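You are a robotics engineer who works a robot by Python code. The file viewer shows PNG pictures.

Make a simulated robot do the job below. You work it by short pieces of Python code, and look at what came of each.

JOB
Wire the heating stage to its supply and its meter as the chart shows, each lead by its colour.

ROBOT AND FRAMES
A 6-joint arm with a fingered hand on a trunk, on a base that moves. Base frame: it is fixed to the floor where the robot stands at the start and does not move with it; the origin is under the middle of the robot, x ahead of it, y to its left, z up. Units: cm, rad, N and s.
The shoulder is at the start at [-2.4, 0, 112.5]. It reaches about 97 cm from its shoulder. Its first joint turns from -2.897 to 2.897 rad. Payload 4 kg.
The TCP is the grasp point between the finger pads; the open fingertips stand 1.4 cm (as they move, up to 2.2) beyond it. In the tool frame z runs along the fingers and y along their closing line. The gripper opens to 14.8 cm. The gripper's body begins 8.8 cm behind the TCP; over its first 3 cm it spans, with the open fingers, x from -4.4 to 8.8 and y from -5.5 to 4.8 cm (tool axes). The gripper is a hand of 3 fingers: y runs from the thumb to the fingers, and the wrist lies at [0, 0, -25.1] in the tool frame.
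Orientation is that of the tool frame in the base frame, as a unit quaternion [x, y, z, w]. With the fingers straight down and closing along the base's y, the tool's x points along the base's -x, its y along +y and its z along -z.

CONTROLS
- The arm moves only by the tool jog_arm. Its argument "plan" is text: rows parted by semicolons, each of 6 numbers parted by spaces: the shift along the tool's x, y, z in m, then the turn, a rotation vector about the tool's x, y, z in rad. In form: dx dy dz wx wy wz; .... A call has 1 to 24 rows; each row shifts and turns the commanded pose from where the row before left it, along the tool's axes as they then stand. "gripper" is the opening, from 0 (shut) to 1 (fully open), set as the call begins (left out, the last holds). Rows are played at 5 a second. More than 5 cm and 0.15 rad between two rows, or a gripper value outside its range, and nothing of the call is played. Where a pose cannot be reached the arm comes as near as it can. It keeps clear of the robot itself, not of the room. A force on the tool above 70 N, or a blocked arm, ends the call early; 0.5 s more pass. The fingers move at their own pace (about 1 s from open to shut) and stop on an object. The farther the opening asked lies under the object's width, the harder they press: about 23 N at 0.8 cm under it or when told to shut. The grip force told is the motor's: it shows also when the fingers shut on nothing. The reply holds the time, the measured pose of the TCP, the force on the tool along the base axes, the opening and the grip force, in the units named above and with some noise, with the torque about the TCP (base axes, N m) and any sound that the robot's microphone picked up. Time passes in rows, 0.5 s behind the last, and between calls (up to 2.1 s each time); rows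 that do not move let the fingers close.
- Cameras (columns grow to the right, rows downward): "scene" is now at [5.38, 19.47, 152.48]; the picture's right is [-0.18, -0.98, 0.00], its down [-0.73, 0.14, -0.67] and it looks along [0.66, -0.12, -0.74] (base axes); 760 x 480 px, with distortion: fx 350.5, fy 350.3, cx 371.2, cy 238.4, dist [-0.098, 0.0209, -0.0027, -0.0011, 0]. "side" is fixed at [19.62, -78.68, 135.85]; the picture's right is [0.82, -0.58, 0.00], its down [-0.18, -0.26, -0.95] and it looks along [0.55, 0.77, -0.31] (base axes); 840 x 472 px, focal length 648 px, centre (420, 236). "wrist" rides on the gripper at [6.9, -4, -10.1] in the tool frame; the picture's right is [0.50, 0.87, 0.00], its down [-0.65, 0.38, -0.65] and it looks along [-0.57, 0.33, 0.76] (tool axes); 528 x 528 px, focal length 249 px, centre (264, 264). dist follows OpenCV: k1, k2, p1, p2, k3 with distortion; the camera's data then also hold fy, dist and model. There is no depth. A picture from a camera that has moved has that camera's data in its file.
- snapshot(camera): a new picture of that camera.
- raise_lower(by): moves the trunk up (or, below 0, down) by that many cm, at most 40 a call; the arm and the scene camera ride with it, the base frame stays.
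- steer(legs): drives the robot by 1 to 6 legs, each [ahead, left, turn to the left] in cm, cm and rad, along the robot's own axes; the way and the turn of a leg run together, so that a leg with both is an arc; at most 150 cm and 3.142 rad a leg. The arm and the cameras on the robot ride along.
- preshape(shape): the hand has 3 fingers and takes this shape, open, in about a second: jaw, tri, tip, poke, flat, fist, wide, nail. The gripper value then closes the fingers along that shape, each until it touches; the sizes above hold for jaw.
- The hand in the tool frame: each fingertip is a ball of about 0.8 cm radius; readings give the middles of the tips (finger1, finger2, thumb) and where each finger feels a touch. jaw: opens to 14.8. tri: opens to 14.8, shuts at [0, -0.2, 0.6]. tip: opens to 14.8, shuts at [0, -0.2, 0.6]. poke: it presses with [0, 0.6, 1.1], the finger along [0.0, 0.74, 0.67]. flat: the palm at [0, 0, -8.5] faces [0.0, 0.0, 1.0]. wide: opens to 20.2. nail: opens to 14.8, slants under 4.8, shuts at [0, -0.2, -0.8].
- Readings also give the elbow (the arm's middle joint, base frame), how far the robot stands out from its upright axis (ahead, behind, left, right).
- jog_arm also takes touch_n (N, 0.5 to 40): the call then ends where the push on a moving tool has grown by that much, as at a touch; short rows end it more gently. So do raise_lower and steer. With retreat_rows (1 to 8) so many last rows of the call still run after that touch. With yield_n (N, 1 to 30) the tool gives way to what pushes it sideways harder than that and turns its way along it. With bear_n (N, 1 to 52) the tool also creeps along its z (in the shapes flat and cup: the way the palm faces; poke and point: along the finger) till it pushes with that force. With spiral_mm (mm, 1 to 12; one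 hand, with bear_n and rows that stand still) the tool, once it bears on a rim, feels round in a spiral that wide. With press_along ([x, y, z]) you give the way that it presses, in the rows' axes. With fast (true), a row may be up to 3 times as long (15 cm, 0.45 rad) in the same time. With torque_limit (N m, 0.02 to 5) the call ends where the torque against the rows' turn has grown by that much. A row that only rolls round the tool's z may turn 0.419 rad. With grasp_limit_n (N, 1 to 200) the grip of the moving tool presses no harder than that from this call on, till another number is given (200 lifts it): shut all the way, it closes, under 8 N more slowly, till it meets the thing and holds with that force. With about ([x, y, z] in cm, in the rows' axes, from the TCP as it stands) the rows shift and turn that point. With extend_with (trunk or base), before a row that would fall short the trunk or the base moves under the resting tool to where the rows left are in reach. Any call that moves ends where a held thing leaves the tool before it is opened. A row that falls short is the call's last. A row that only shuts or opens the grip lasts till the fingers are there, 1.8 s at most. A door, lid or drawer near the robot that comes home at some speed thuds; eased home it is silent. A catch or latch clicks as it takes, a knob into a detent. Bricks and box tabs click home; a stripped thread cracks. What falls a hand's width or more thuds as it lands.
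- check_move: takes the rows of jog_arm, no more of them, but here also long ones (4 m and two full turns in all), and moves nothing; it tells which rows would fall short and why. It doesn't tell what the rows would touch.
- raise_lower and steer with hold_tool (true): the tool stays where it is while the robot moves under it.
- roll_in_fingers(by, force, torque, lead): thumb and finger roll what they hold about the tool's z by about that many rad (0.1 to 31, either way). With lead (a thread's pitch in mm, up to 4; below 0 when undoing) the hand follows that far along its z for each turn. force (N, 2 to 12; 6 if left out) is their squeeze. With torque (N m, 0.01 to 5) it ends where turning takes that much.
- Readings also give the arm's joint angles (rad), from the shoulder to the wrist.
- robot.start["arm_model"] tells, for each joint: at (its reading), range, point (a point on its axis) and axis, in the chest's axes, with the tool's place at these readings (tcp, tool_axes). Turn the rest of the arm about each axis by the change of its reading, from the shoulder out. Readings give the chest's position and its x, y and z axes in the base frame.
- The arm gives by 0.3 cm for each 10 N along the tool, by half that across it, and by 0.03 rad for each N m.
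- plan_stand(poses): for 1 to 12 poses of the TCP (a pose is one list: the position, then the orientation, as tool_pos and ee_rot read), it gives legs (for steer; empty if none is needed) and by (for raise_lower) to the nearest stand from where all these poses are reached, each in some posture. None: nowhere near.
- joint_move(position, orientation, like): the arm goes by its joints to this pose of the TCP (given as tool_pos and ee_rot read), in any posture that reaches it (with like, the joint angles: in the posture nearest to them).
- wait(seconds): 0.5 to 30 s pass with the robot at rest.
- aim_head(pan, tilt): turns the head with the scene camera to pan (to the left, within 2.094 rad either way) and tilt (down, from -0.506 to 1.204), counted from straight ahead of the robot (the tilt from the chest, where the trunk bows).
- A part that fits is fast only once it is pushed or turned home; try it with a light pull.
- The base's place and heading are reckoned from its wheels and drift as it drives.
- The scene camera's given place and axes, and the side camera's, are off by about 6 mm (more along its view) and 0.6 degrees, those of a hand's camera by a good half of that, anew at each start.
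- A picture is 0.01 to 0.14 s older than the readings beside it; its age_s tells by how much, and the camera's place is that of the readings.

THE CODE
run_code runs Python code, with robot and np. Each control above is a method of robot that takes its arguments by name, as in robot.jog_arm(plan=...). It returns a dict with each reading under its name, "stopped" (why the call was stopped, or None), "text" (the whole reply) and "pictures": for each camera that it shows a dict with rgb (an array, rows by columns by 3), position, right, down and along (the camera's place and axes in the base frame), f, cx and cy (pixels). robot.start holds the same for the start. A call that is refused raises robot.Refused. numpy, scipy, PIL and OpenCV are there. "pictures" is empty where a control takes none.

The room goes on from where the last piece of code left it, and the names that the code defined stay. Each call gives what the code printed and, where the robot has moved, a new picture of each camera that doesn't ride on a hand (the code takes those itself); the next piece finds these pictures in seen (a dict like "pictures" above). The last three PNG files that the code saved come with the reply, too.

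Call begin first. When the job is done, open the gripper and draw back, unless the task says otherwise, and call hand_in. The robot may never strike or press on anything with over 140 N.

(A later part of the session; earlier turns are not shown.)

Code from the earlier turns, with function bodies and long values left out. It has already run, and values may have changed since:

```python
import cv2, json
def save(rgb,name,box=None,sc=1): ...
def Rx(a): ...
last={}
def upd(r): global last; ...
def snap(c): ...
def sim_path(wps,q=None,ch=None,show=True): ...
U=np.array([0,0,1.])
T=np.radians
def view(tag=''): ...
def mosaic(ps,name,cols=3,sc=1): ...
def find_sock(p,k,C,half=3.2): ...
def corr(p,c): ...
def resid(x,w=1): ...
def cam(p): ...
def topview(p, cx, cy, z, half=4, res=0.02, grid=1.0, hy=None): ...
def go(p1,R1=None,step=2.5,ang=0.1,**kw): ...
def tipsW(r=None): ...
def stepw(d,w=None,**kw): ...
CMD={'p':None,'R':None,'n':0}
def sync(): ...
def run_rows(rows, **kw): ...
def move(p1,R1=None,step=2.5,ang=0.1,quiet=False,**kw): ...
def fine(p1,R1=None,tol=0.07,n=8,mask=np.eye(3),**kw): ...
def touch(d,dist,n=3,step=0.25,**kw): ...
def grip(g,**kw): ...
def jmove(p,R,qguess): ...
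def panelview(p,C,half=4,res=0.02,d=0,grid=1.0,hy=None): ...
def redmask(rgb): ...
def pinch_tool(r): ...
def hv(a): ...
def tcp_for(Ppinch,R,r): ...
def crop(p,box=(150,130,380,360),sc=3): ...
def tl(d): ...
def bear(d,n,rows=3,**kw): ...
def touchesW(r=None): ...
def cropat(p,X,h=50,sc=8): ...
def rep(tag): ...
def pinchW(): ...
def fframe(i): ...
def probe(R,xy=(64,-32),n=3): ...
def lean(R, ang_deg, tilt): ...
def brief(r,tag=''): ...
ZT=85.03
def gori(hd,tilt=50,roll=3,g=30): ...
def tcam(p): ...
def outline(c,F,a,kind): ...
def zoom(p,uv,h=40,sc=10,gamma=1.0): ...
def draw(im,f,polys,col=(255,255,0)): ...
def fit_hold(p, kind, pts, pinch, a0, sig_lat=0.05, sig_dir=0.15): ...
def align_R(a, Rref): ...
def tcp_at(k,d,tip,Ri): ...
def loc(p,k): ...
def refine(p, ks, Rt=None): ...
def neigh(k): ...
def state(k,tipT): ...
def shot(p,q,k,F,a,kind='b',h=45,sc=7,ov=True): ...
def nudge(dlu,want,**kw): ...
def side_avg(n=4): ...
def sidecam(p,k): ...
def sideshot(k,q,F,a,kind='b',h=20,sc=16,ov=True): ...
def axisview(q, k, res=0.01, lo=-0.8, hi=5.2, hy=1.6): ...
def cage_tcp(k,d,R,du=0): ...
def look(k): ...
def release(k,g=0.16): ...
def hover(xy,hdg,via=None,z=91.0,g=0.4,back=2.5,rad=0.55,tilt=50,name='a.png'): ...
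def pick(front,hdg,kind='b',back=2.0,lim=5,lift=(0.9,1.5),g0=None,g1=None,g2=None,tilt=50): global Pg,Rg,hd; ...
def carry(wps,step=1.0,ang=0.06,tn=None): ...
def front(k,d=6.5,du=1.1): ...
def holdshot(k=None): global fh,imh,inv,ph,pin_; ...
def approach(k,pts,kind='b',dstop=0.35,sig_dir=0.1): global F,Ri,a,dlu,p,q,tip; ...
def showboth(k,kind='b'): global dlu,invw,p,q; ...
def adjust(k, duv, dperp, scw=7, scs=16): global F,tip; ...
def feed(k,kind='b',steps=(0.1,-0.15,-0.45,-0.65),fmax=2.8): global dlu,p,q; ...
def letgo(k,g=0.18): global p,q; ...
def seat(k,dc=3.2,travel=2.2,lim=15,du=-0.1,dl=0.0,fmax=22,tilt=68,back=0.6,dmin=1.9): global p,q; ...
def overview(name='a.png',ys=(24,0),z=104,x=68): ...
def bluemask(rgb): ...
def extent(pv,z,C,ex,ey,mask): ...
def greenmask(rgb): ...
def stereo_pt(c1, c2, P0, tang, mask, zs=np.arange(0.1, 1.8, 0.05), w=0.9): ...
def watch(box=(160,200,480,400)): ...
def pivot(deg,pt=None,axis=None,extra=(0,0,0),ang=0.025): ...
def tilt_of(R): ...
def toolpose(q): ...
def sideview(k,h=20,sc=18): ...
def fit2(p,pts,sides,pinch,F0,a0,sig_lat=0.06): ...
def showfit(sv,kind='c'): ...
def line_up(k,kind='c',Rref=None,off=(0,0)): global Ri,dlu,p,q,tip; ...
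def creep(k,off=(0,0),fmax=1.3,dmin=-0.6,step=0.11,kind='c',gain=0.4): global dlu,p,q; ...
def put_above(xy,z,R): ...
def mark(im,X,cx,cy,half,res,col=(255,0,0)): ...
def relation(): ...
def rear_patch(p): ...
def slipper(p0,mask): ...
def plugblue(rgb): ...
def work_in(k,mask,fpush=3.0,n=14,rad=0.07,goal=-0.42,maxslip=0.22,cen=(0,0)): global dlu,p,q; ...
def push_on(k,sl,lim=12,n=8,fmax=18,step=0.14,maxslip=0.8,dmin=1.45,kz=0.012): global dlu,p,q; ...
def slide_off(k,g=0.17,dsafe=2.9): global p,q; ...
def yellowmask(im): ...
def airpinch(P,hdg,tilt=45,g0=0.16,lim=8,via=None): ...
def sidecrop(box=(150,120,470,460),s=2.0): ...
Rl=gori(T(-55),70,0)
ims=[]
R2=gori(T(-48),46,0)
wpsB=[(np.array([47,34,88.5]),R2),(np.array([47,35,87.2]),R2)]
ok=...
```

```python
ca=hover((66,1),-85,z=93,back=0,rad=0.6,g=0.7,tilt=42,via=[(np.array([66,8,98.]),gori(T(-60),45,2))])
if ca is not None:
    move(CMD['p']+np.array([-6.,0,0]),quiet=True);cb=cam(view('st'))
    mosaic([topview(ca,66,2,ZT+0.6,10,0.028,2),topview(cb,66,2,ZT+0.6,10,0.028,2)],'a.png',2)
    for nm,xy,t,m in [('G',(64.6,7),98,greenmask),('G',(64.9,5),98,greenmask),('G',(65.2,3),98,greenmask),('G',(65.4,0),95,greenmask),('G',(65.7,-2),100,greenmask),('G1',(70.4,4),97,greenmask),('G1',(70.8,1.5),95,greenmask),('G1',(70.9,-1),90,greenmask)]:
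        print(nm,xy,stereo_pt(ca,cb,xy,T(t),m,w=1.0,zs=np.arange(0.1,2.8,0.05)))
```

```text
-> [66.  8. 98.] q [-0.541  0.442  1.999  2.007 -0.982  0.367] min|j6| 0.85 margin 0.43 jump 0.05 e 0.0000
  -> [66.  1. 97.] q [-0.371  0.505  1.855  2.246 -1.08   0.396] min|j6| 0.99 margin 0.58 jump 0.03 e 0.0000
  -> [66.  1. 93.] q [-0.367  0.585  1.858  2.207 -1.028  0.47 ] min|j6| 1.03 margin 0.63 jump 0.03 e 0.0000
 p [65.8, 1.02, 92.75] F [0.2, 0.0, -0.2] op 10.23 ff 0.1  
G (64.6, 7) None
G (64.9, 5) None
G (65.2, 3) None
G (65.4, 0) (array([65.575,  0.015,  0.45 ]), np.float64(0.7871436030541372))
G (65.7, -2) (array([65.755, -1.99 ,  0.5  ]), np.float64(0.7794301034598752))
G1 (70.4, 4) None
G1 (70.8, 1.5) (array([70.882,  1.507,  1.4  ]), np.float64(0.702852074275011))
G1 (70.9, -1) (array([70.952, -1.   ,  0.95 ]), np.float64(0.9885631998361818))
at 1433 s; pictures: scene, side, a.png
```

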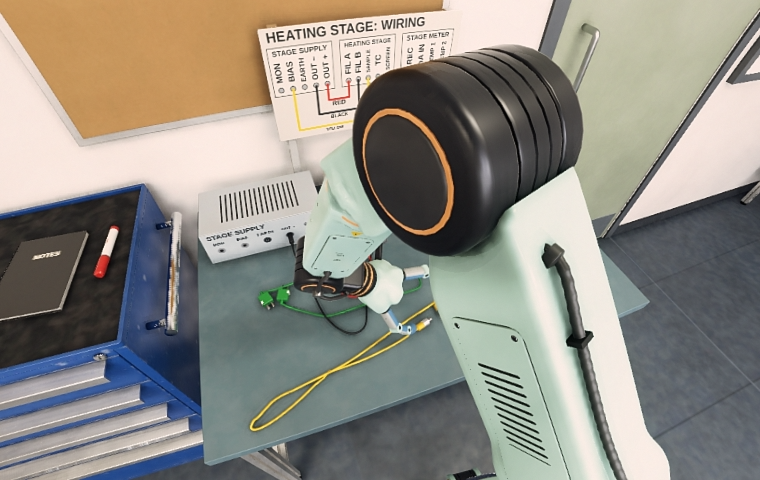

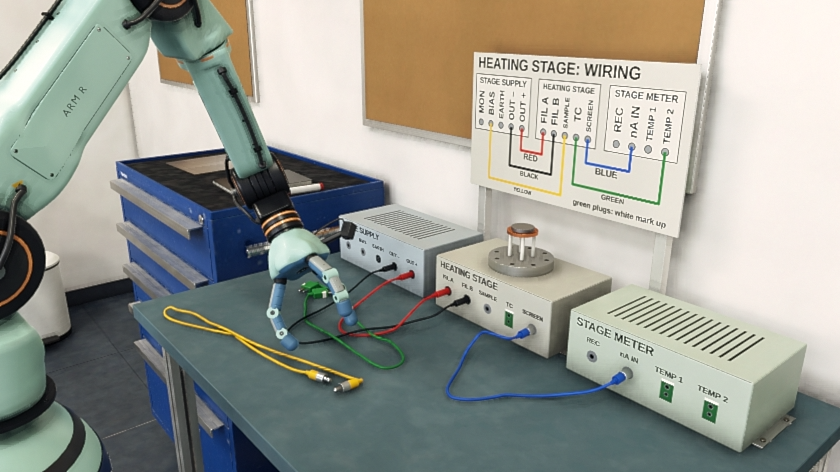

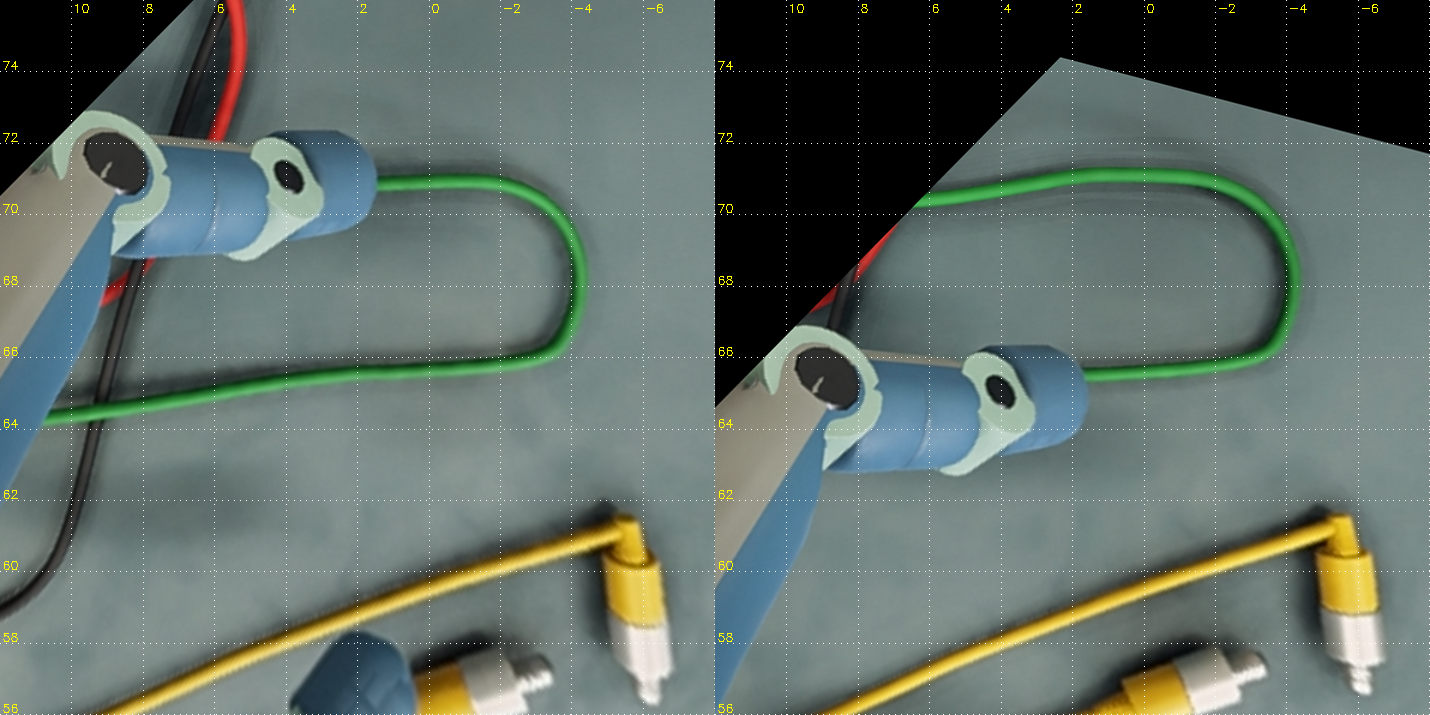

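```python
Rg=gori(T(-88),40,2)
ok,_=sim_path([(np.array([70.9,1.5,92.]),Rg),(np.array([70.9,1.5,87.]),Rg)])
if ok:
    move(np.array([70.9,1.5,92.5]),Rg,gripper=0.2,quiet=True)
    pick((70.9,1.0),-88,kind='b',back=0,lim=10,g0=0.13,g1=0.08,g2=0.001,tilt=40,lift=(1.0,2.0))
```

```text
-> [70.9  1.5 92. ] q [-0.326  0.694  1.629  2.306 -1.084  0.338] min|j6| 0.99 margin 0.55 jump 0.06 e 0.0000
  -> [70.9  1.5 87. ] q [-0.323  0.791  1.614  2.269 -1.028  0.408] min|j6| 1.03 margin 0.57 jump 0.03 e 0.0000
err 0.11/0.006 p [70.93, 0.76, 87.56] F [-0.5, -0.4, -0.2] op 1.81 ff 0.1  
down z 86.88 op 1.95 ff 0.0 F [0.14, -0.02, 2.97] 
    tips [[1.54, 0.91, 0.57], [-1.57, 0.82, 0.52], [-0.02, -1.72, 0.49]] 
    touch [None, [-1.54, 0.5, 1.46], [-0.45, -1.89, 1.48]] 
    W [None, [69.73, 0.61, 85.02], [72.34, 0.89, 84.94]] tipz [87.594 85.816 85.996]
down z 86.60 op 1.09 ff 0.6 F [1.8, 0.36, 6.23] 
    tips [[1.01, 0.58, 0.67], [-1.06, 0.67, 0.49], [-0.04, -1.06, 0.42]] 
    touch [None, [-1.05, 0.12, 1.4], [-0.48, -1.19, 1.38]] 
    W [None, [70.21, 0.43, 84.96], [71.63, 0.62, 84.93]] tipz [86.834 85.807 85.952]
closed z 86.59 op 0.98 ff 9.2 F [0.77, -0.59, 5.48] 
    tips [[0.4, 0.31, 0.3], [-0.71, 0.34, 0.28], [-0.05, -0.76, 0.31]] 
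    touch [None, None, [-0.58, -0.77, 1.21]] 
    W [None, None, [71.27, 0.67, 85.11]] tipz [86.679 86.066 86.105]
lift z 87.32 op 0.75 ff 4.8 F [0.0, 0.21, 0.49] 
    tips [[0.46, 0.32, 0.31], [-0.8, 0.55, 0.58], [0.01, -1.0, 0.53]] 
    touch None 
    W [None, None, None] tipz [87.438 86.576 86.63 ]
lift z 89.36 op 0.75 ff 4.2 F [0.1, 0.24, -0.08] 
    tips [[0.46, 0.32, 0.31], [-0.8, 0.55, 0.58], [0.01, -1.0, 0.53]] 
    touch None 
    W [None, None, None] tipz [89.478 88.616 88.67 ]
at 1449 s; pictures: scene, side, b.png
```

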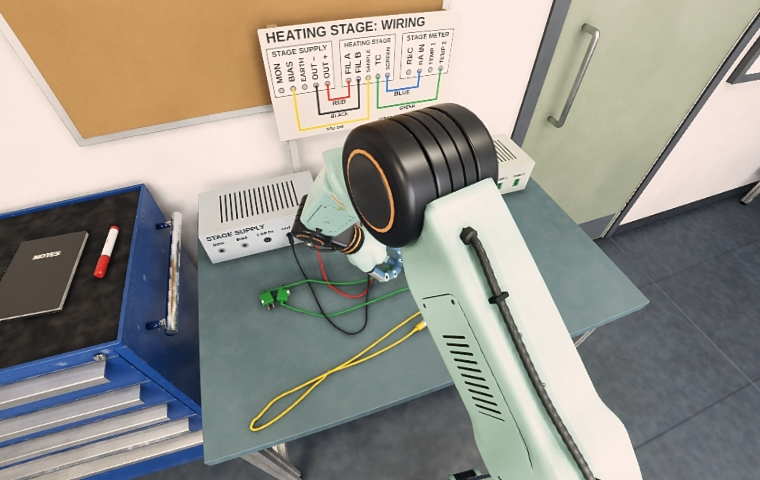

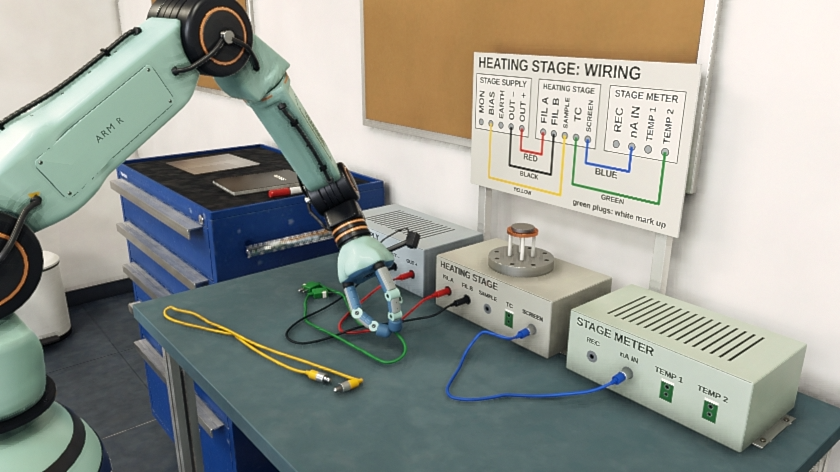

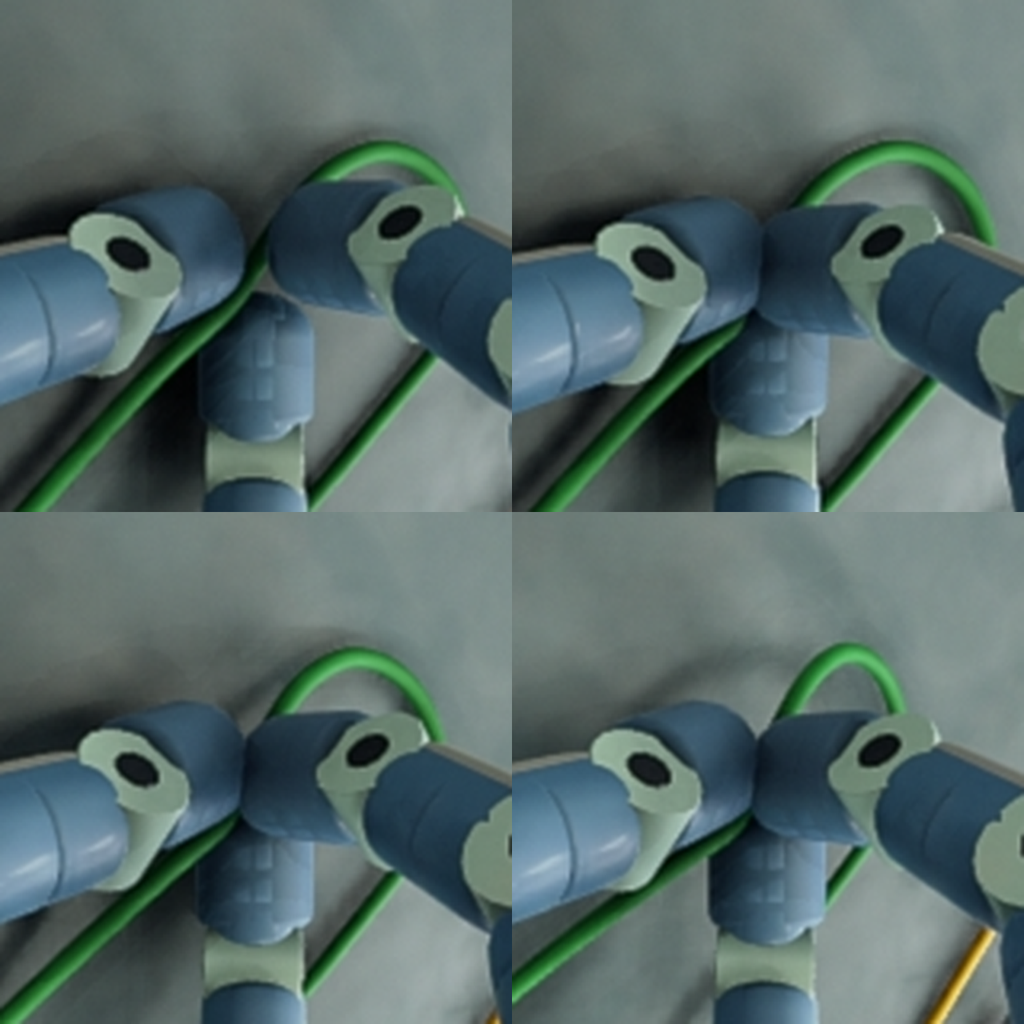

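```python
wps=[(np.array([70,2,97.]),gori(T(-80),45,0)),(np.array([69,3,104.]),gori(T(-75),50,0)),(np.array([68,4,110.]),gori(T(-70),55,0))]
ok,_=sim_path(wps);ims=[]
if ok:
    for P_,R_ in wps:
        r=move(P_,R_,step=1.0,touch_n=3)
        ims.append(sidecrop((270,200,470,380),s=3.4))
        if r['stopped']:break
    mosaic(ims,'a.png',2)
```

```text
-> [70.  2. 97.] q [-0.38   0.594  1.709  2.217 -1.144  0.275] min|j6| 1.06 margin 0.59 jump 0.02 e 0.0000
  -> [ 69.   3. 104.] q [-0.446  0.467  1.762  2.156 -1.243  0.225] min|j6| 1.16 margin 0.66 jump 0.03 e 0.0000
  -> [ 68.   4. 110.] q [-0.511  0.361  1.806  2.086 -1.327  0.179] min|j6| 1.26 margin 0.68 jump 0.02 e 0.0000
err 0.29/0.009 p [69.85, 2.08, 96.76] F [-0.3, 0.1, 0.2] op 0.75 ff 4.7  
err 0.04/0.009 p [69.0, 3.01, 103.96] F [0.6, -0.6, -0.3] op 0.75 ff 4.5  
err 0.08/0.003 p [67.97, 3.93, 109.98] F [0.7, 0.7, 0.7] op 0.75 ff 4.2
at 1459 s; pictures: scene, side, a.png
```

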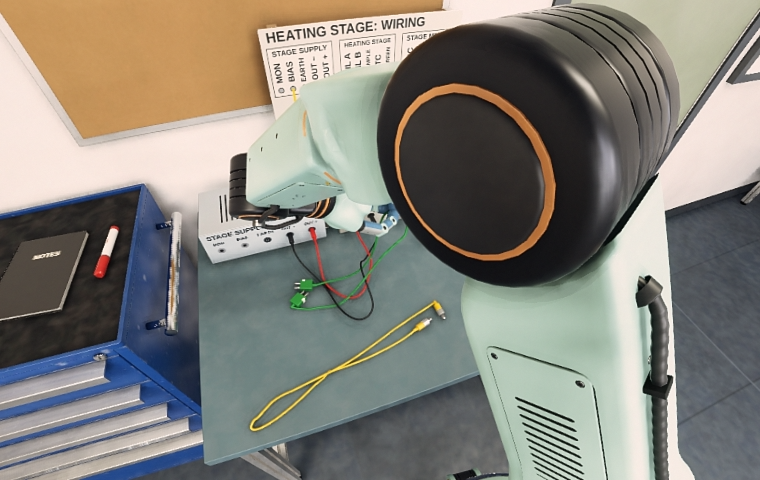

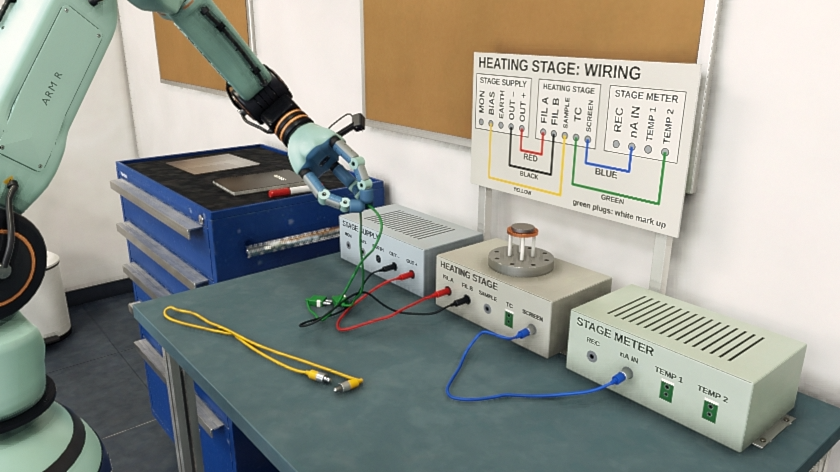

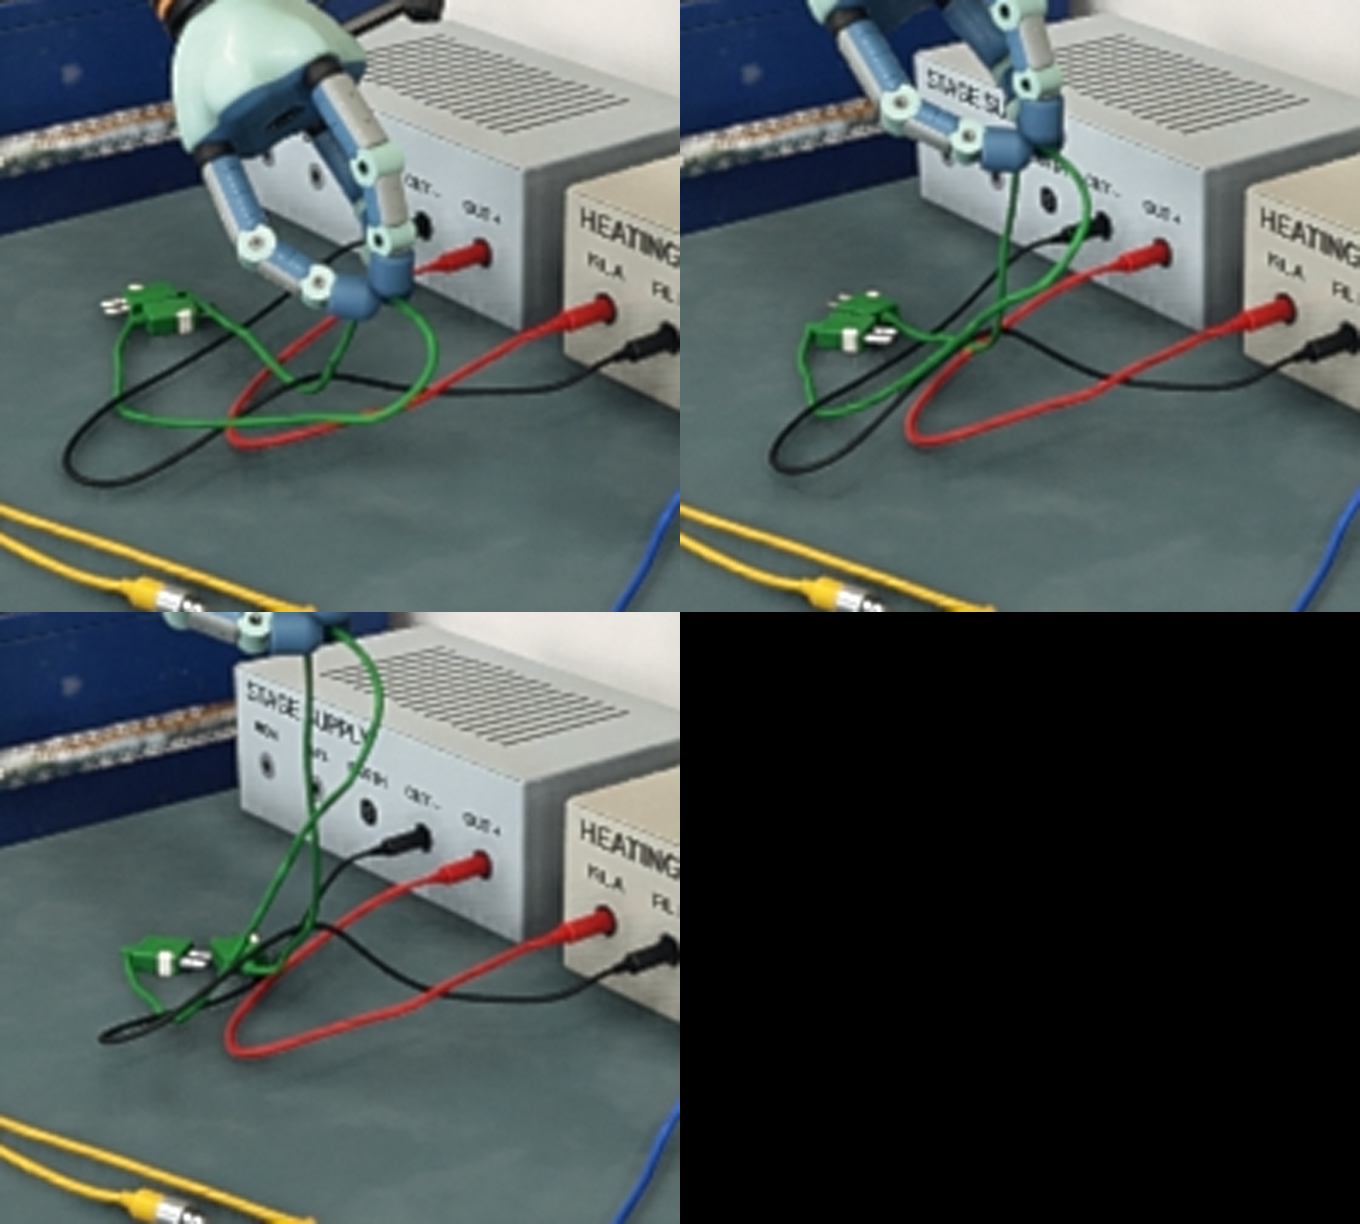

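```python
wps=[(np.array([68,4,115.]),gori(T(-68),58,0)),(np.array([68,4,119.]),gori(T(-66),60,0)),(np.array([68,3,123.]),gori(T(-64),62,0)),(np.array([68,2,127.]),gori(T(-62),64,0))]
ok,_=sim_path(wps,show=False);ims=[]
if ok:
    for P_,R_ in wps:
        r=move(P_,R_,step=1.0,touch_n=2.5)
        ims.append(sidecrop((270,200,470,380),s=3.4))
        if r['stopped']:break
    mosaic(ims,'a.png',2)
```

```text
err 0.21/0.007 p [67.95, 3.92, 114.81] F [-0.4, 0.4, -0.7] op 0.75 ff 4.8  
err 0.03/0.005 p [68.02, 3.98, 118.99] F [0.4, -0.5, -0.6] op 0.75 ff 4.1  
err 0.15/0.005 p [67.9, 3.08, 122.93] F [0.6, -0.1, -1.3] op 0.75 ff 5.0  
err 0.20/0.008 p [67.97, 2.14, 127.14] F [0.2, -0.2, -2.3] op 0.64 ff 10.5
at 1468 s; pictures: scene, side, a.png
```

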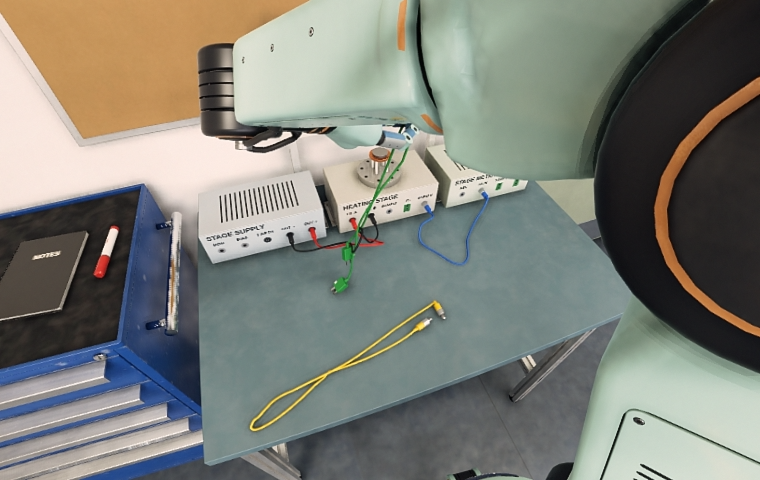

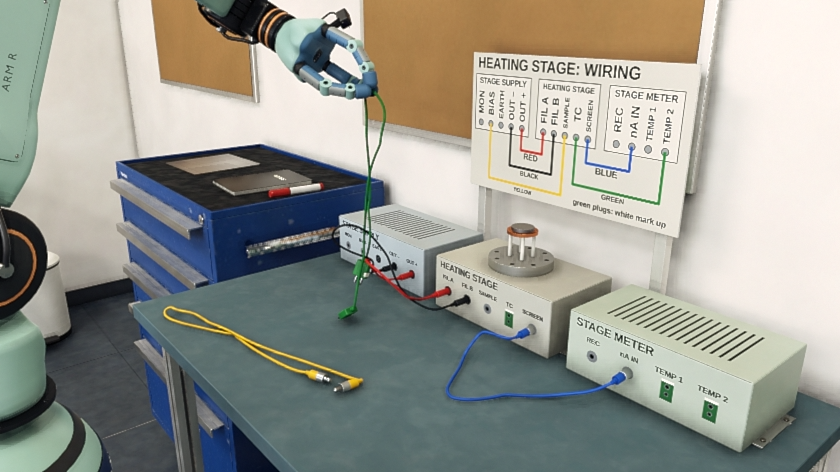

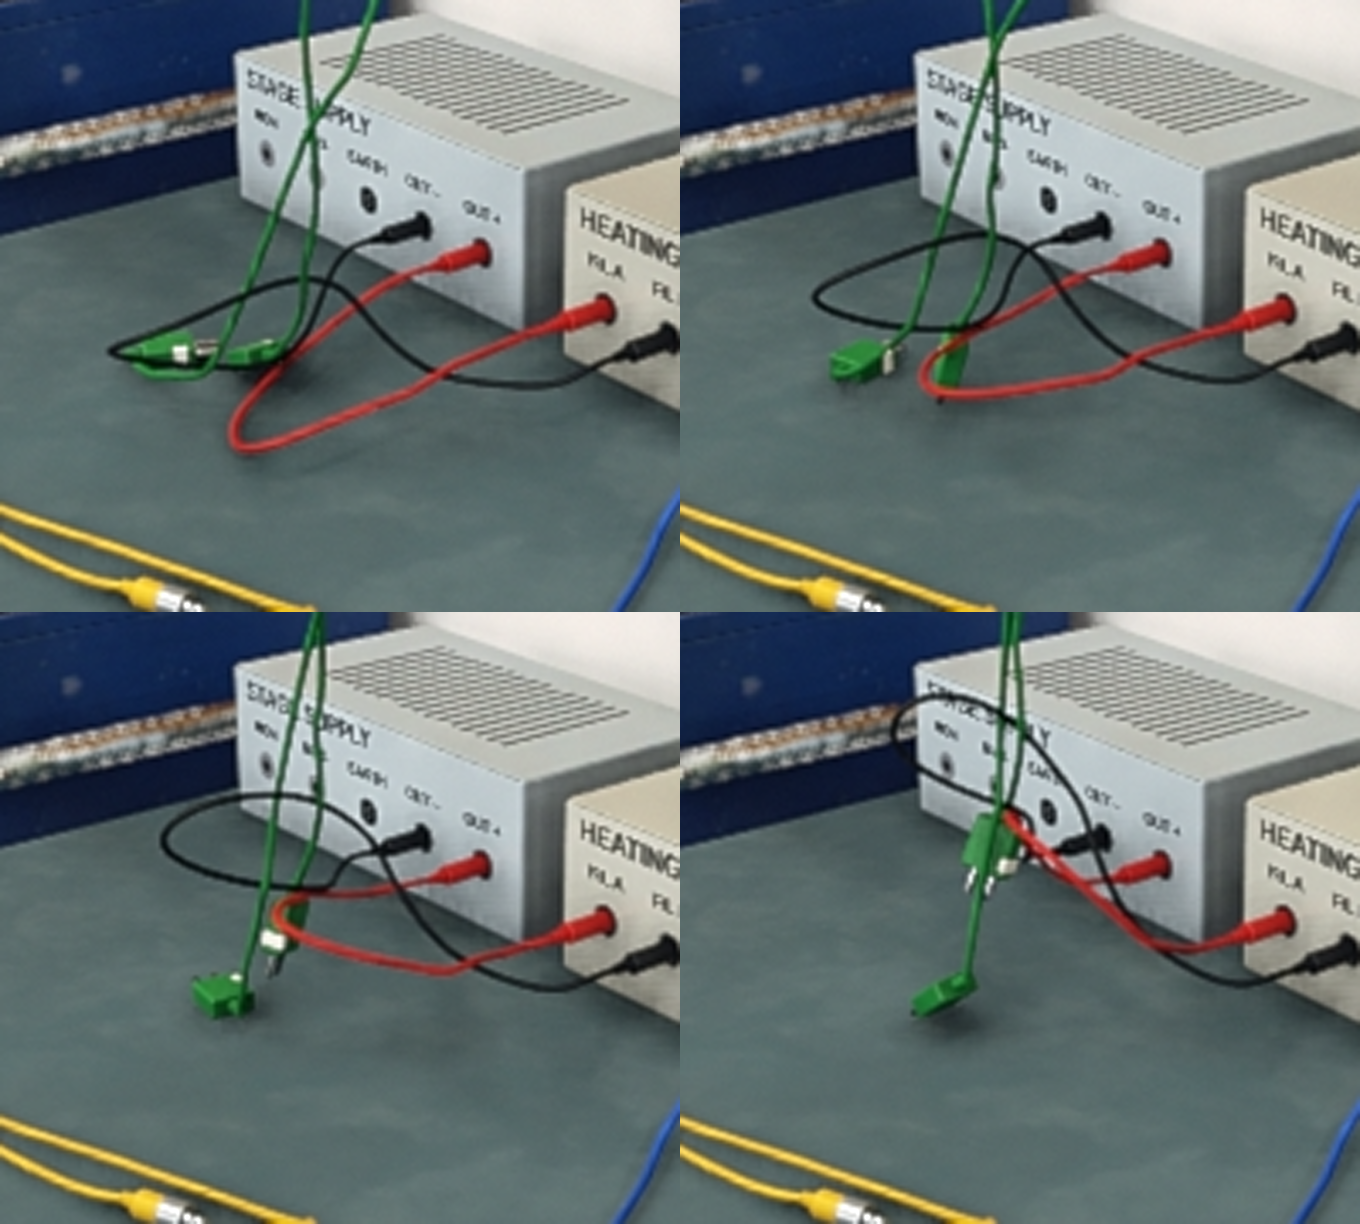

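```python
move(CMD['p']-U*2.5,step=0.6)
upd(robot.wait(seconds=1));print(last['mean force'])
sd=side_avg(4)
im=sd['rgb'][220:330,315:455];save(cv2.resize(im,None,fx=8,fy=8,interpolation=cv2.INTER_CUBIC),'a.png')
sc_=robot.snapshot(camera='scene')['pictures']['scene']
im=sc_['rgb'][200:310,275:415];save(cv2.resize(im,None,fx=8,fy=8,interpolation=cv2.INTER_CUBIC),'b.png')
save(snap('wrist')['rgb'],'c.png',None,2)
```

```text
err 0.11/0.007 p [68.09, 2.02, 124.58] F [0.2, 0.5, -0.3] op 0.63 ff 4.4  
[0.22, -0.02, -0.55]
at 1471 s; pictures: scene, side, a.png, b.png, c.png
```

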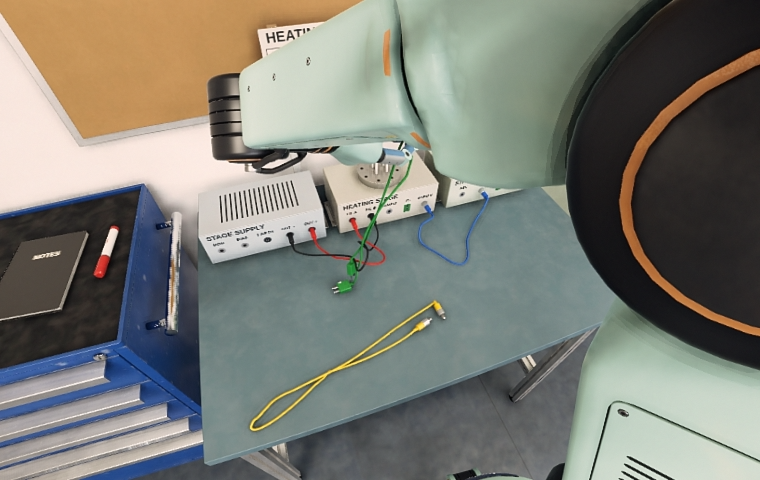

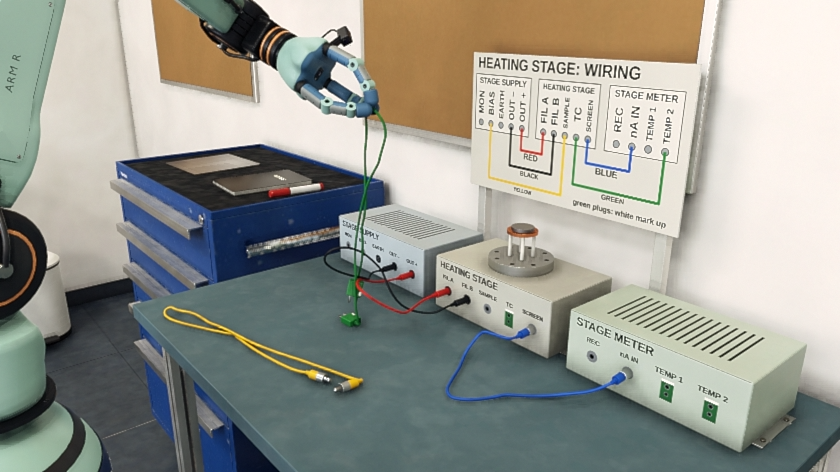

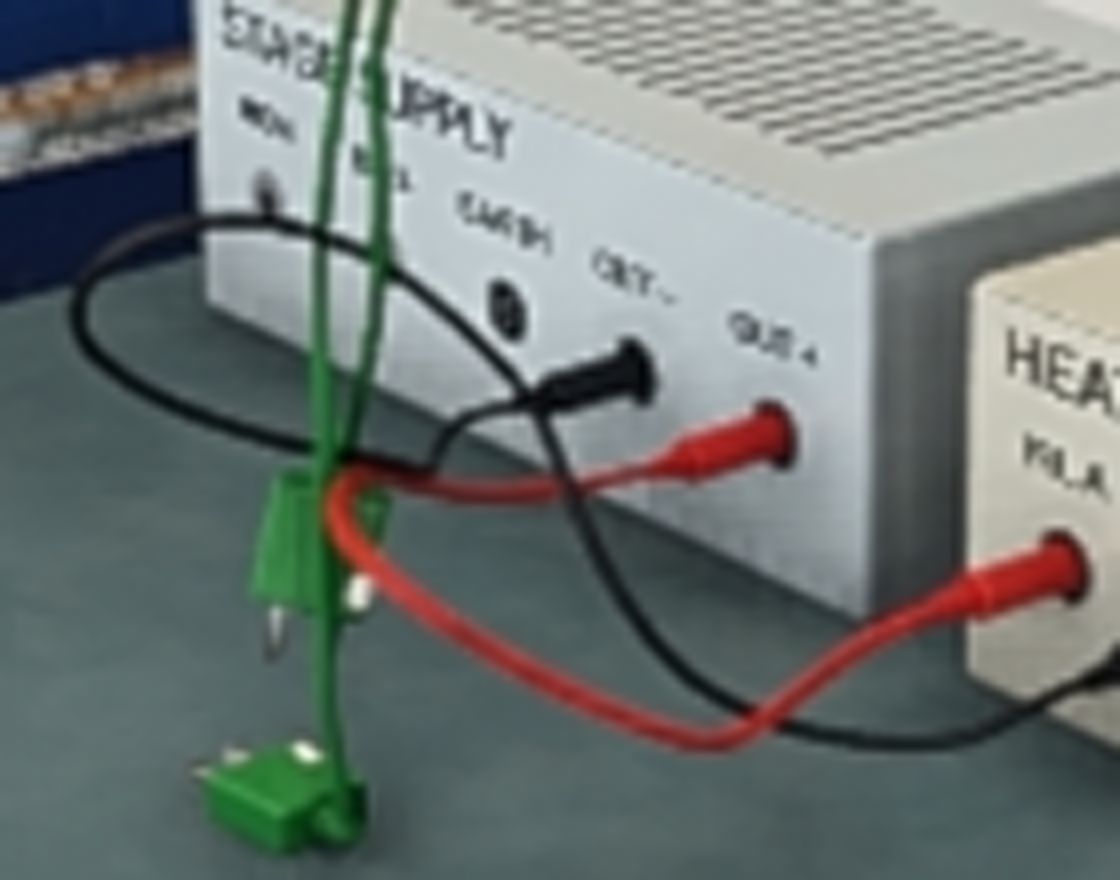

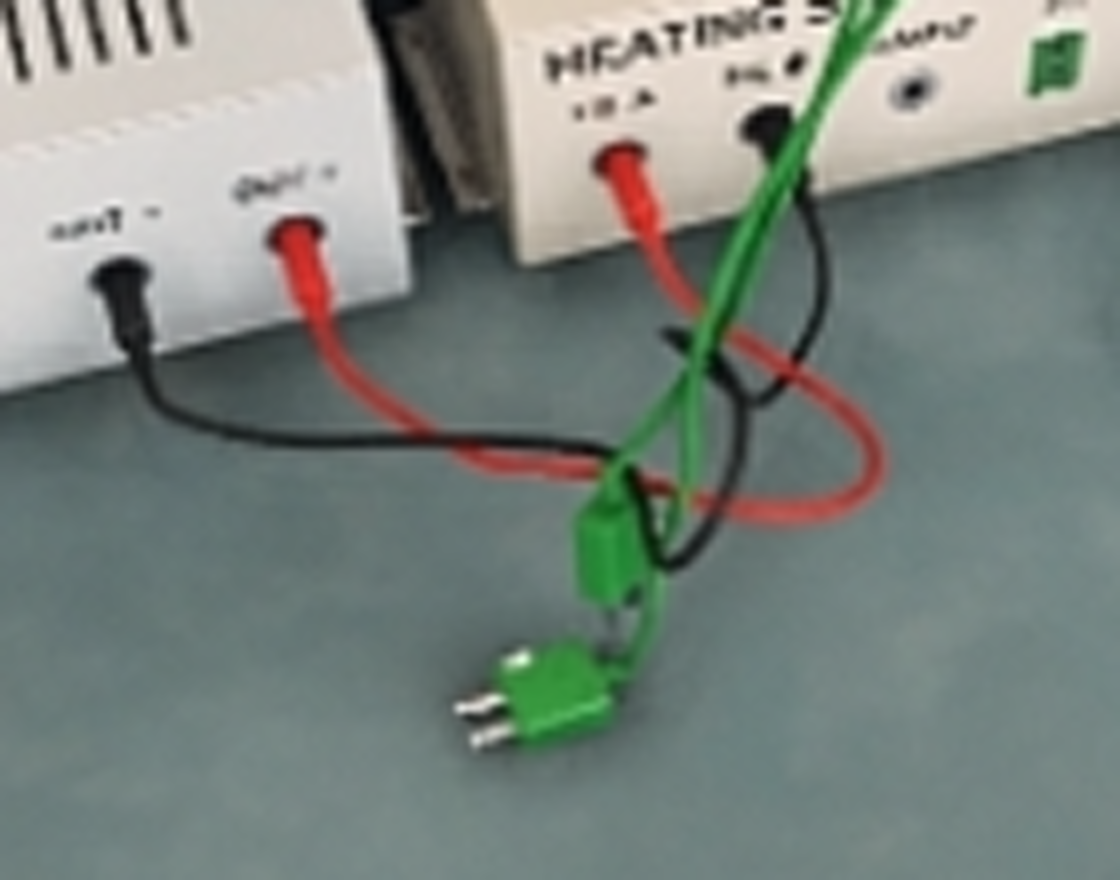

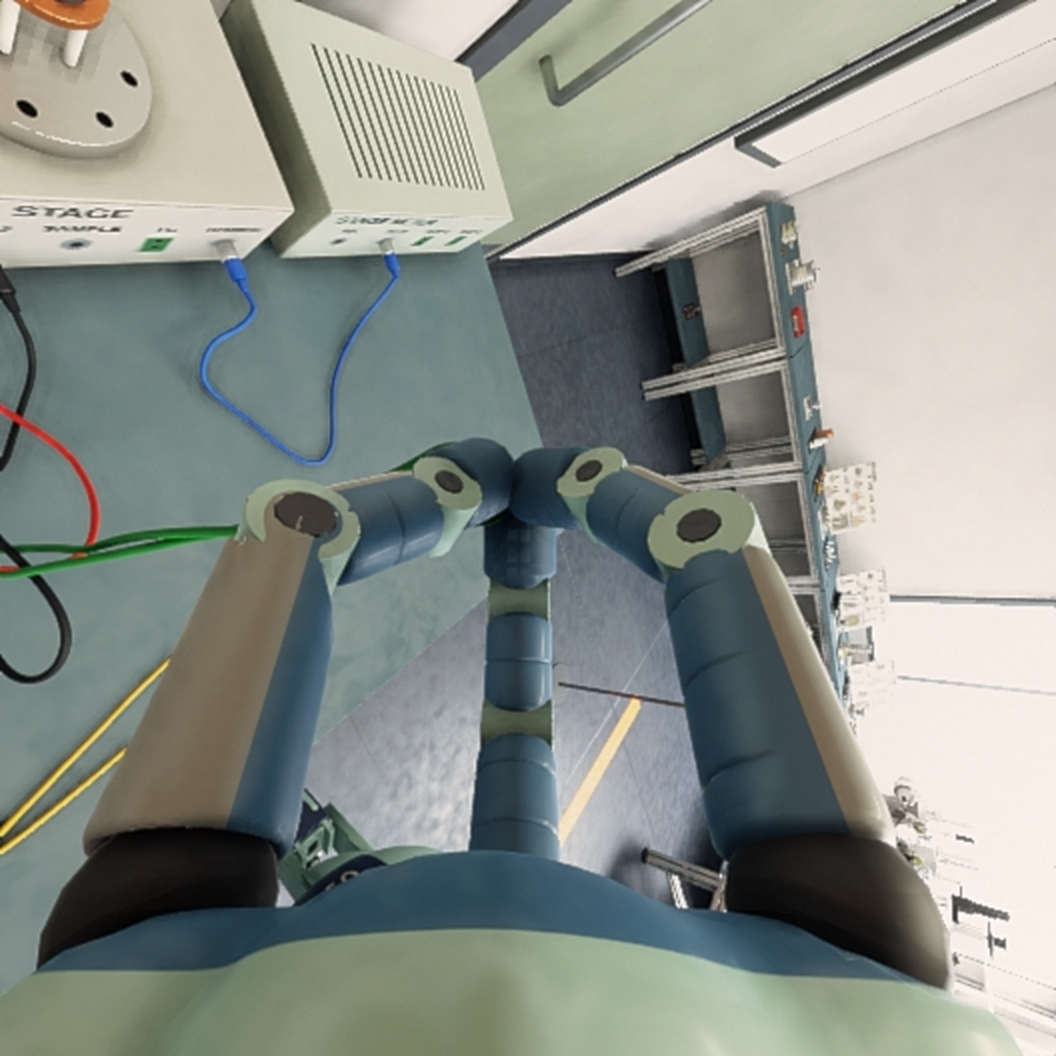

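```python
def twoviews():
    a_=snap('side')['rgb'][215:365,280:470];b_=snap('scene')['rgb'][200:350,260:450]
    return [cv2.resize(i,None,fx=3.6,fy=3.6,interpolation=cv2.INTER_CUBIC) for i in (a_,b_)]
wps=[(np.array([63,3,122.5]),CMD['R']),(np.array([59,4,122.5]),CMD['R'])]
ok,_=sim_path(wps);ims=[]
if ok:
    for P_,R_ in wps:
        r=move(P_,R_,step=0.8,touch_n=2.0)
        ims+=twoviews()
        if r['stopped']:break
    mosaic(ims,'a.png',2)
```

```text
-> [ 63.    3.  122.5] q [-0.625  0.071  1.957  1.954 -1.475  0.058] min|j6| 1.45 margin 0.53 jump 0.04 e 0.0000
  -> [ 59.    4.  122.5] q [-0.71   0.012  2.041  1.989 -1.535  0.112] min|j6| 1.49 margin 0.47 jump 0.03 e 0.0000
err 0.15/0.005 p [63.12, 3.02, 122.41] F [-1.0, -0.1, -0.2] op 0.52 ff 4.8  
err 0.09/0.009 p [59.01, 4.08, 122.55] F [-0.4, 0.2, -0.6] op 0.54 ff 5.0
at 1475 s; pictures: scene, side, a.png
```

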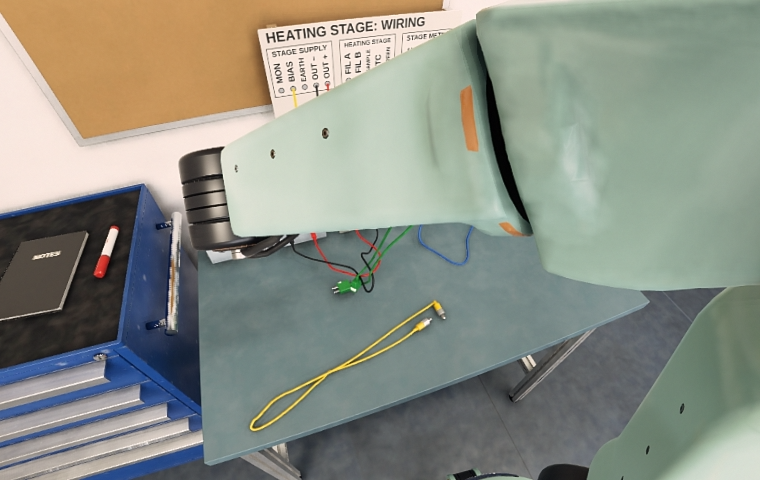

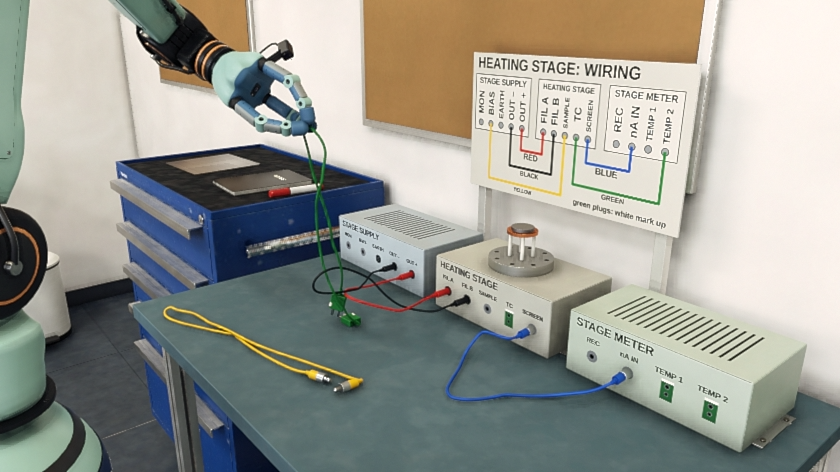

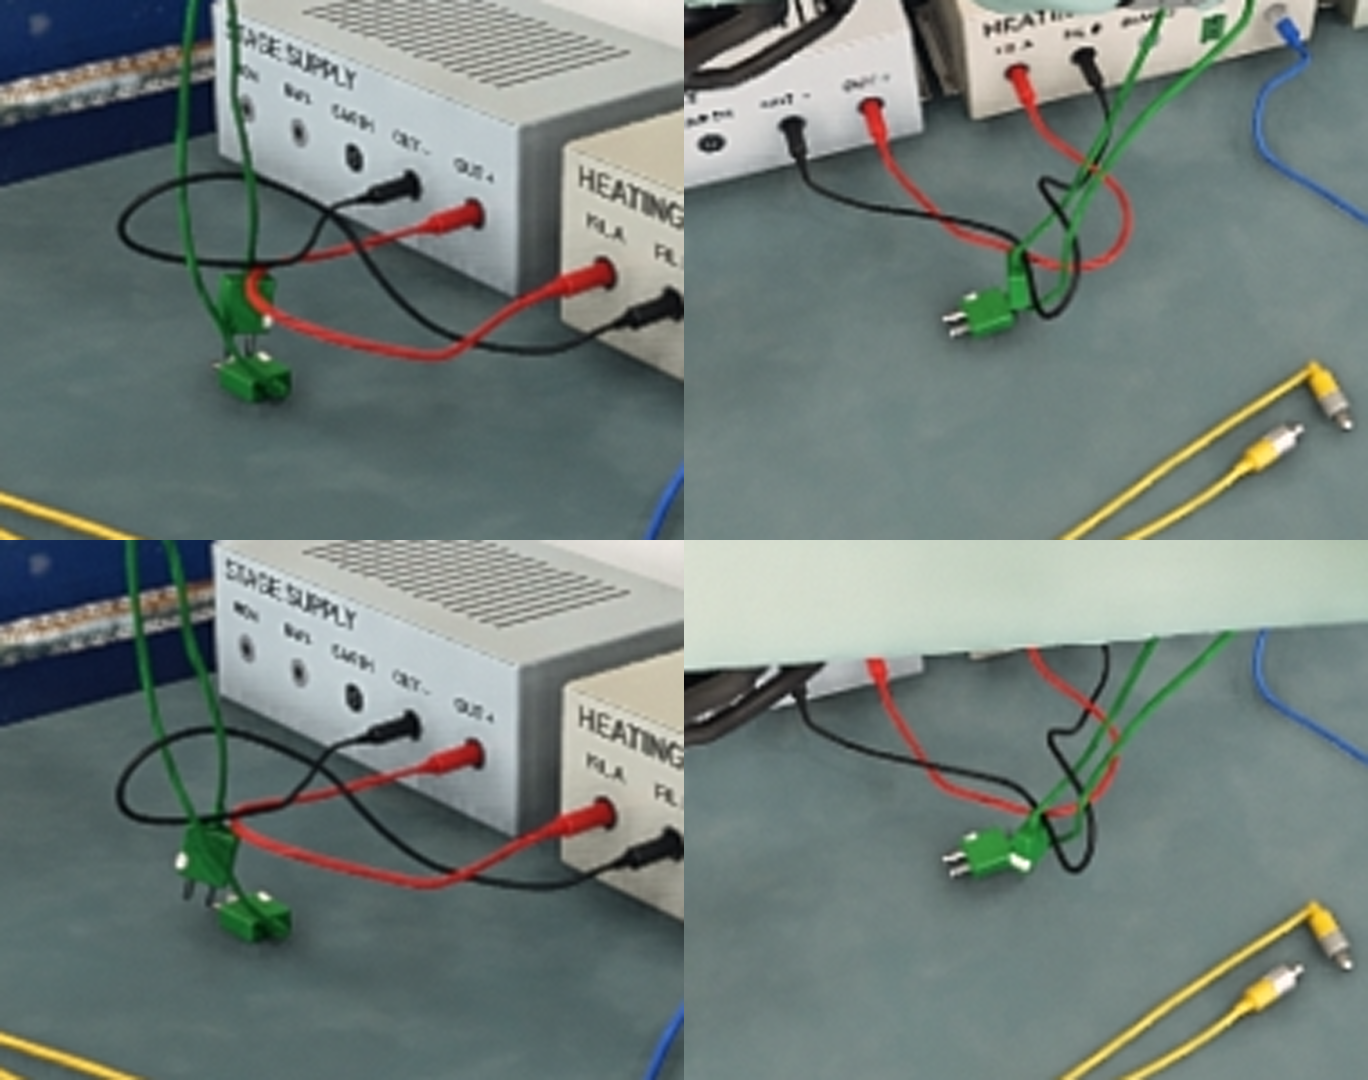

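```python
wps=[(np.array([55,3,121.]),CMD['R']),(np.array([52,1,120.]),gori(T(-70),64,0))]
ok,_=sim_path(wps);ims=[]
if ok:
    for P_,R_ in wps:
        r=move(P_,R_,step=0.8,touch_n=2.0)
        ims+=twoviews()
        if r['stopped']:break
    mosaic(ims,'a.png',2)
```

```text
-> [ 55.   3. 121.] q [-0.761 -0.055  2.177  2.012 -1.545  0.192] min|j6| 1.54 margin 0.39 jump 0.05 e 0.0000
  -> [ 52.   1. 120.] q [-0.744 -0.055  2.208  2.091 -1.609  0.275] min|j6| 1.57 margin 0.36 jump 0.03 e 0.0000
err 0.05/0.007 p [55.04, 3.03, 121.02] F [0.6, -0.2, -0.8] op 0.54 ff 4.8  
err 0.21/0.001 p [52.0, 1.13, 120.17] F [-0.2, -0.9, -1.1] op 0.54 ff 4.6
at 1480 s; pictures: scene, side, a.png
```

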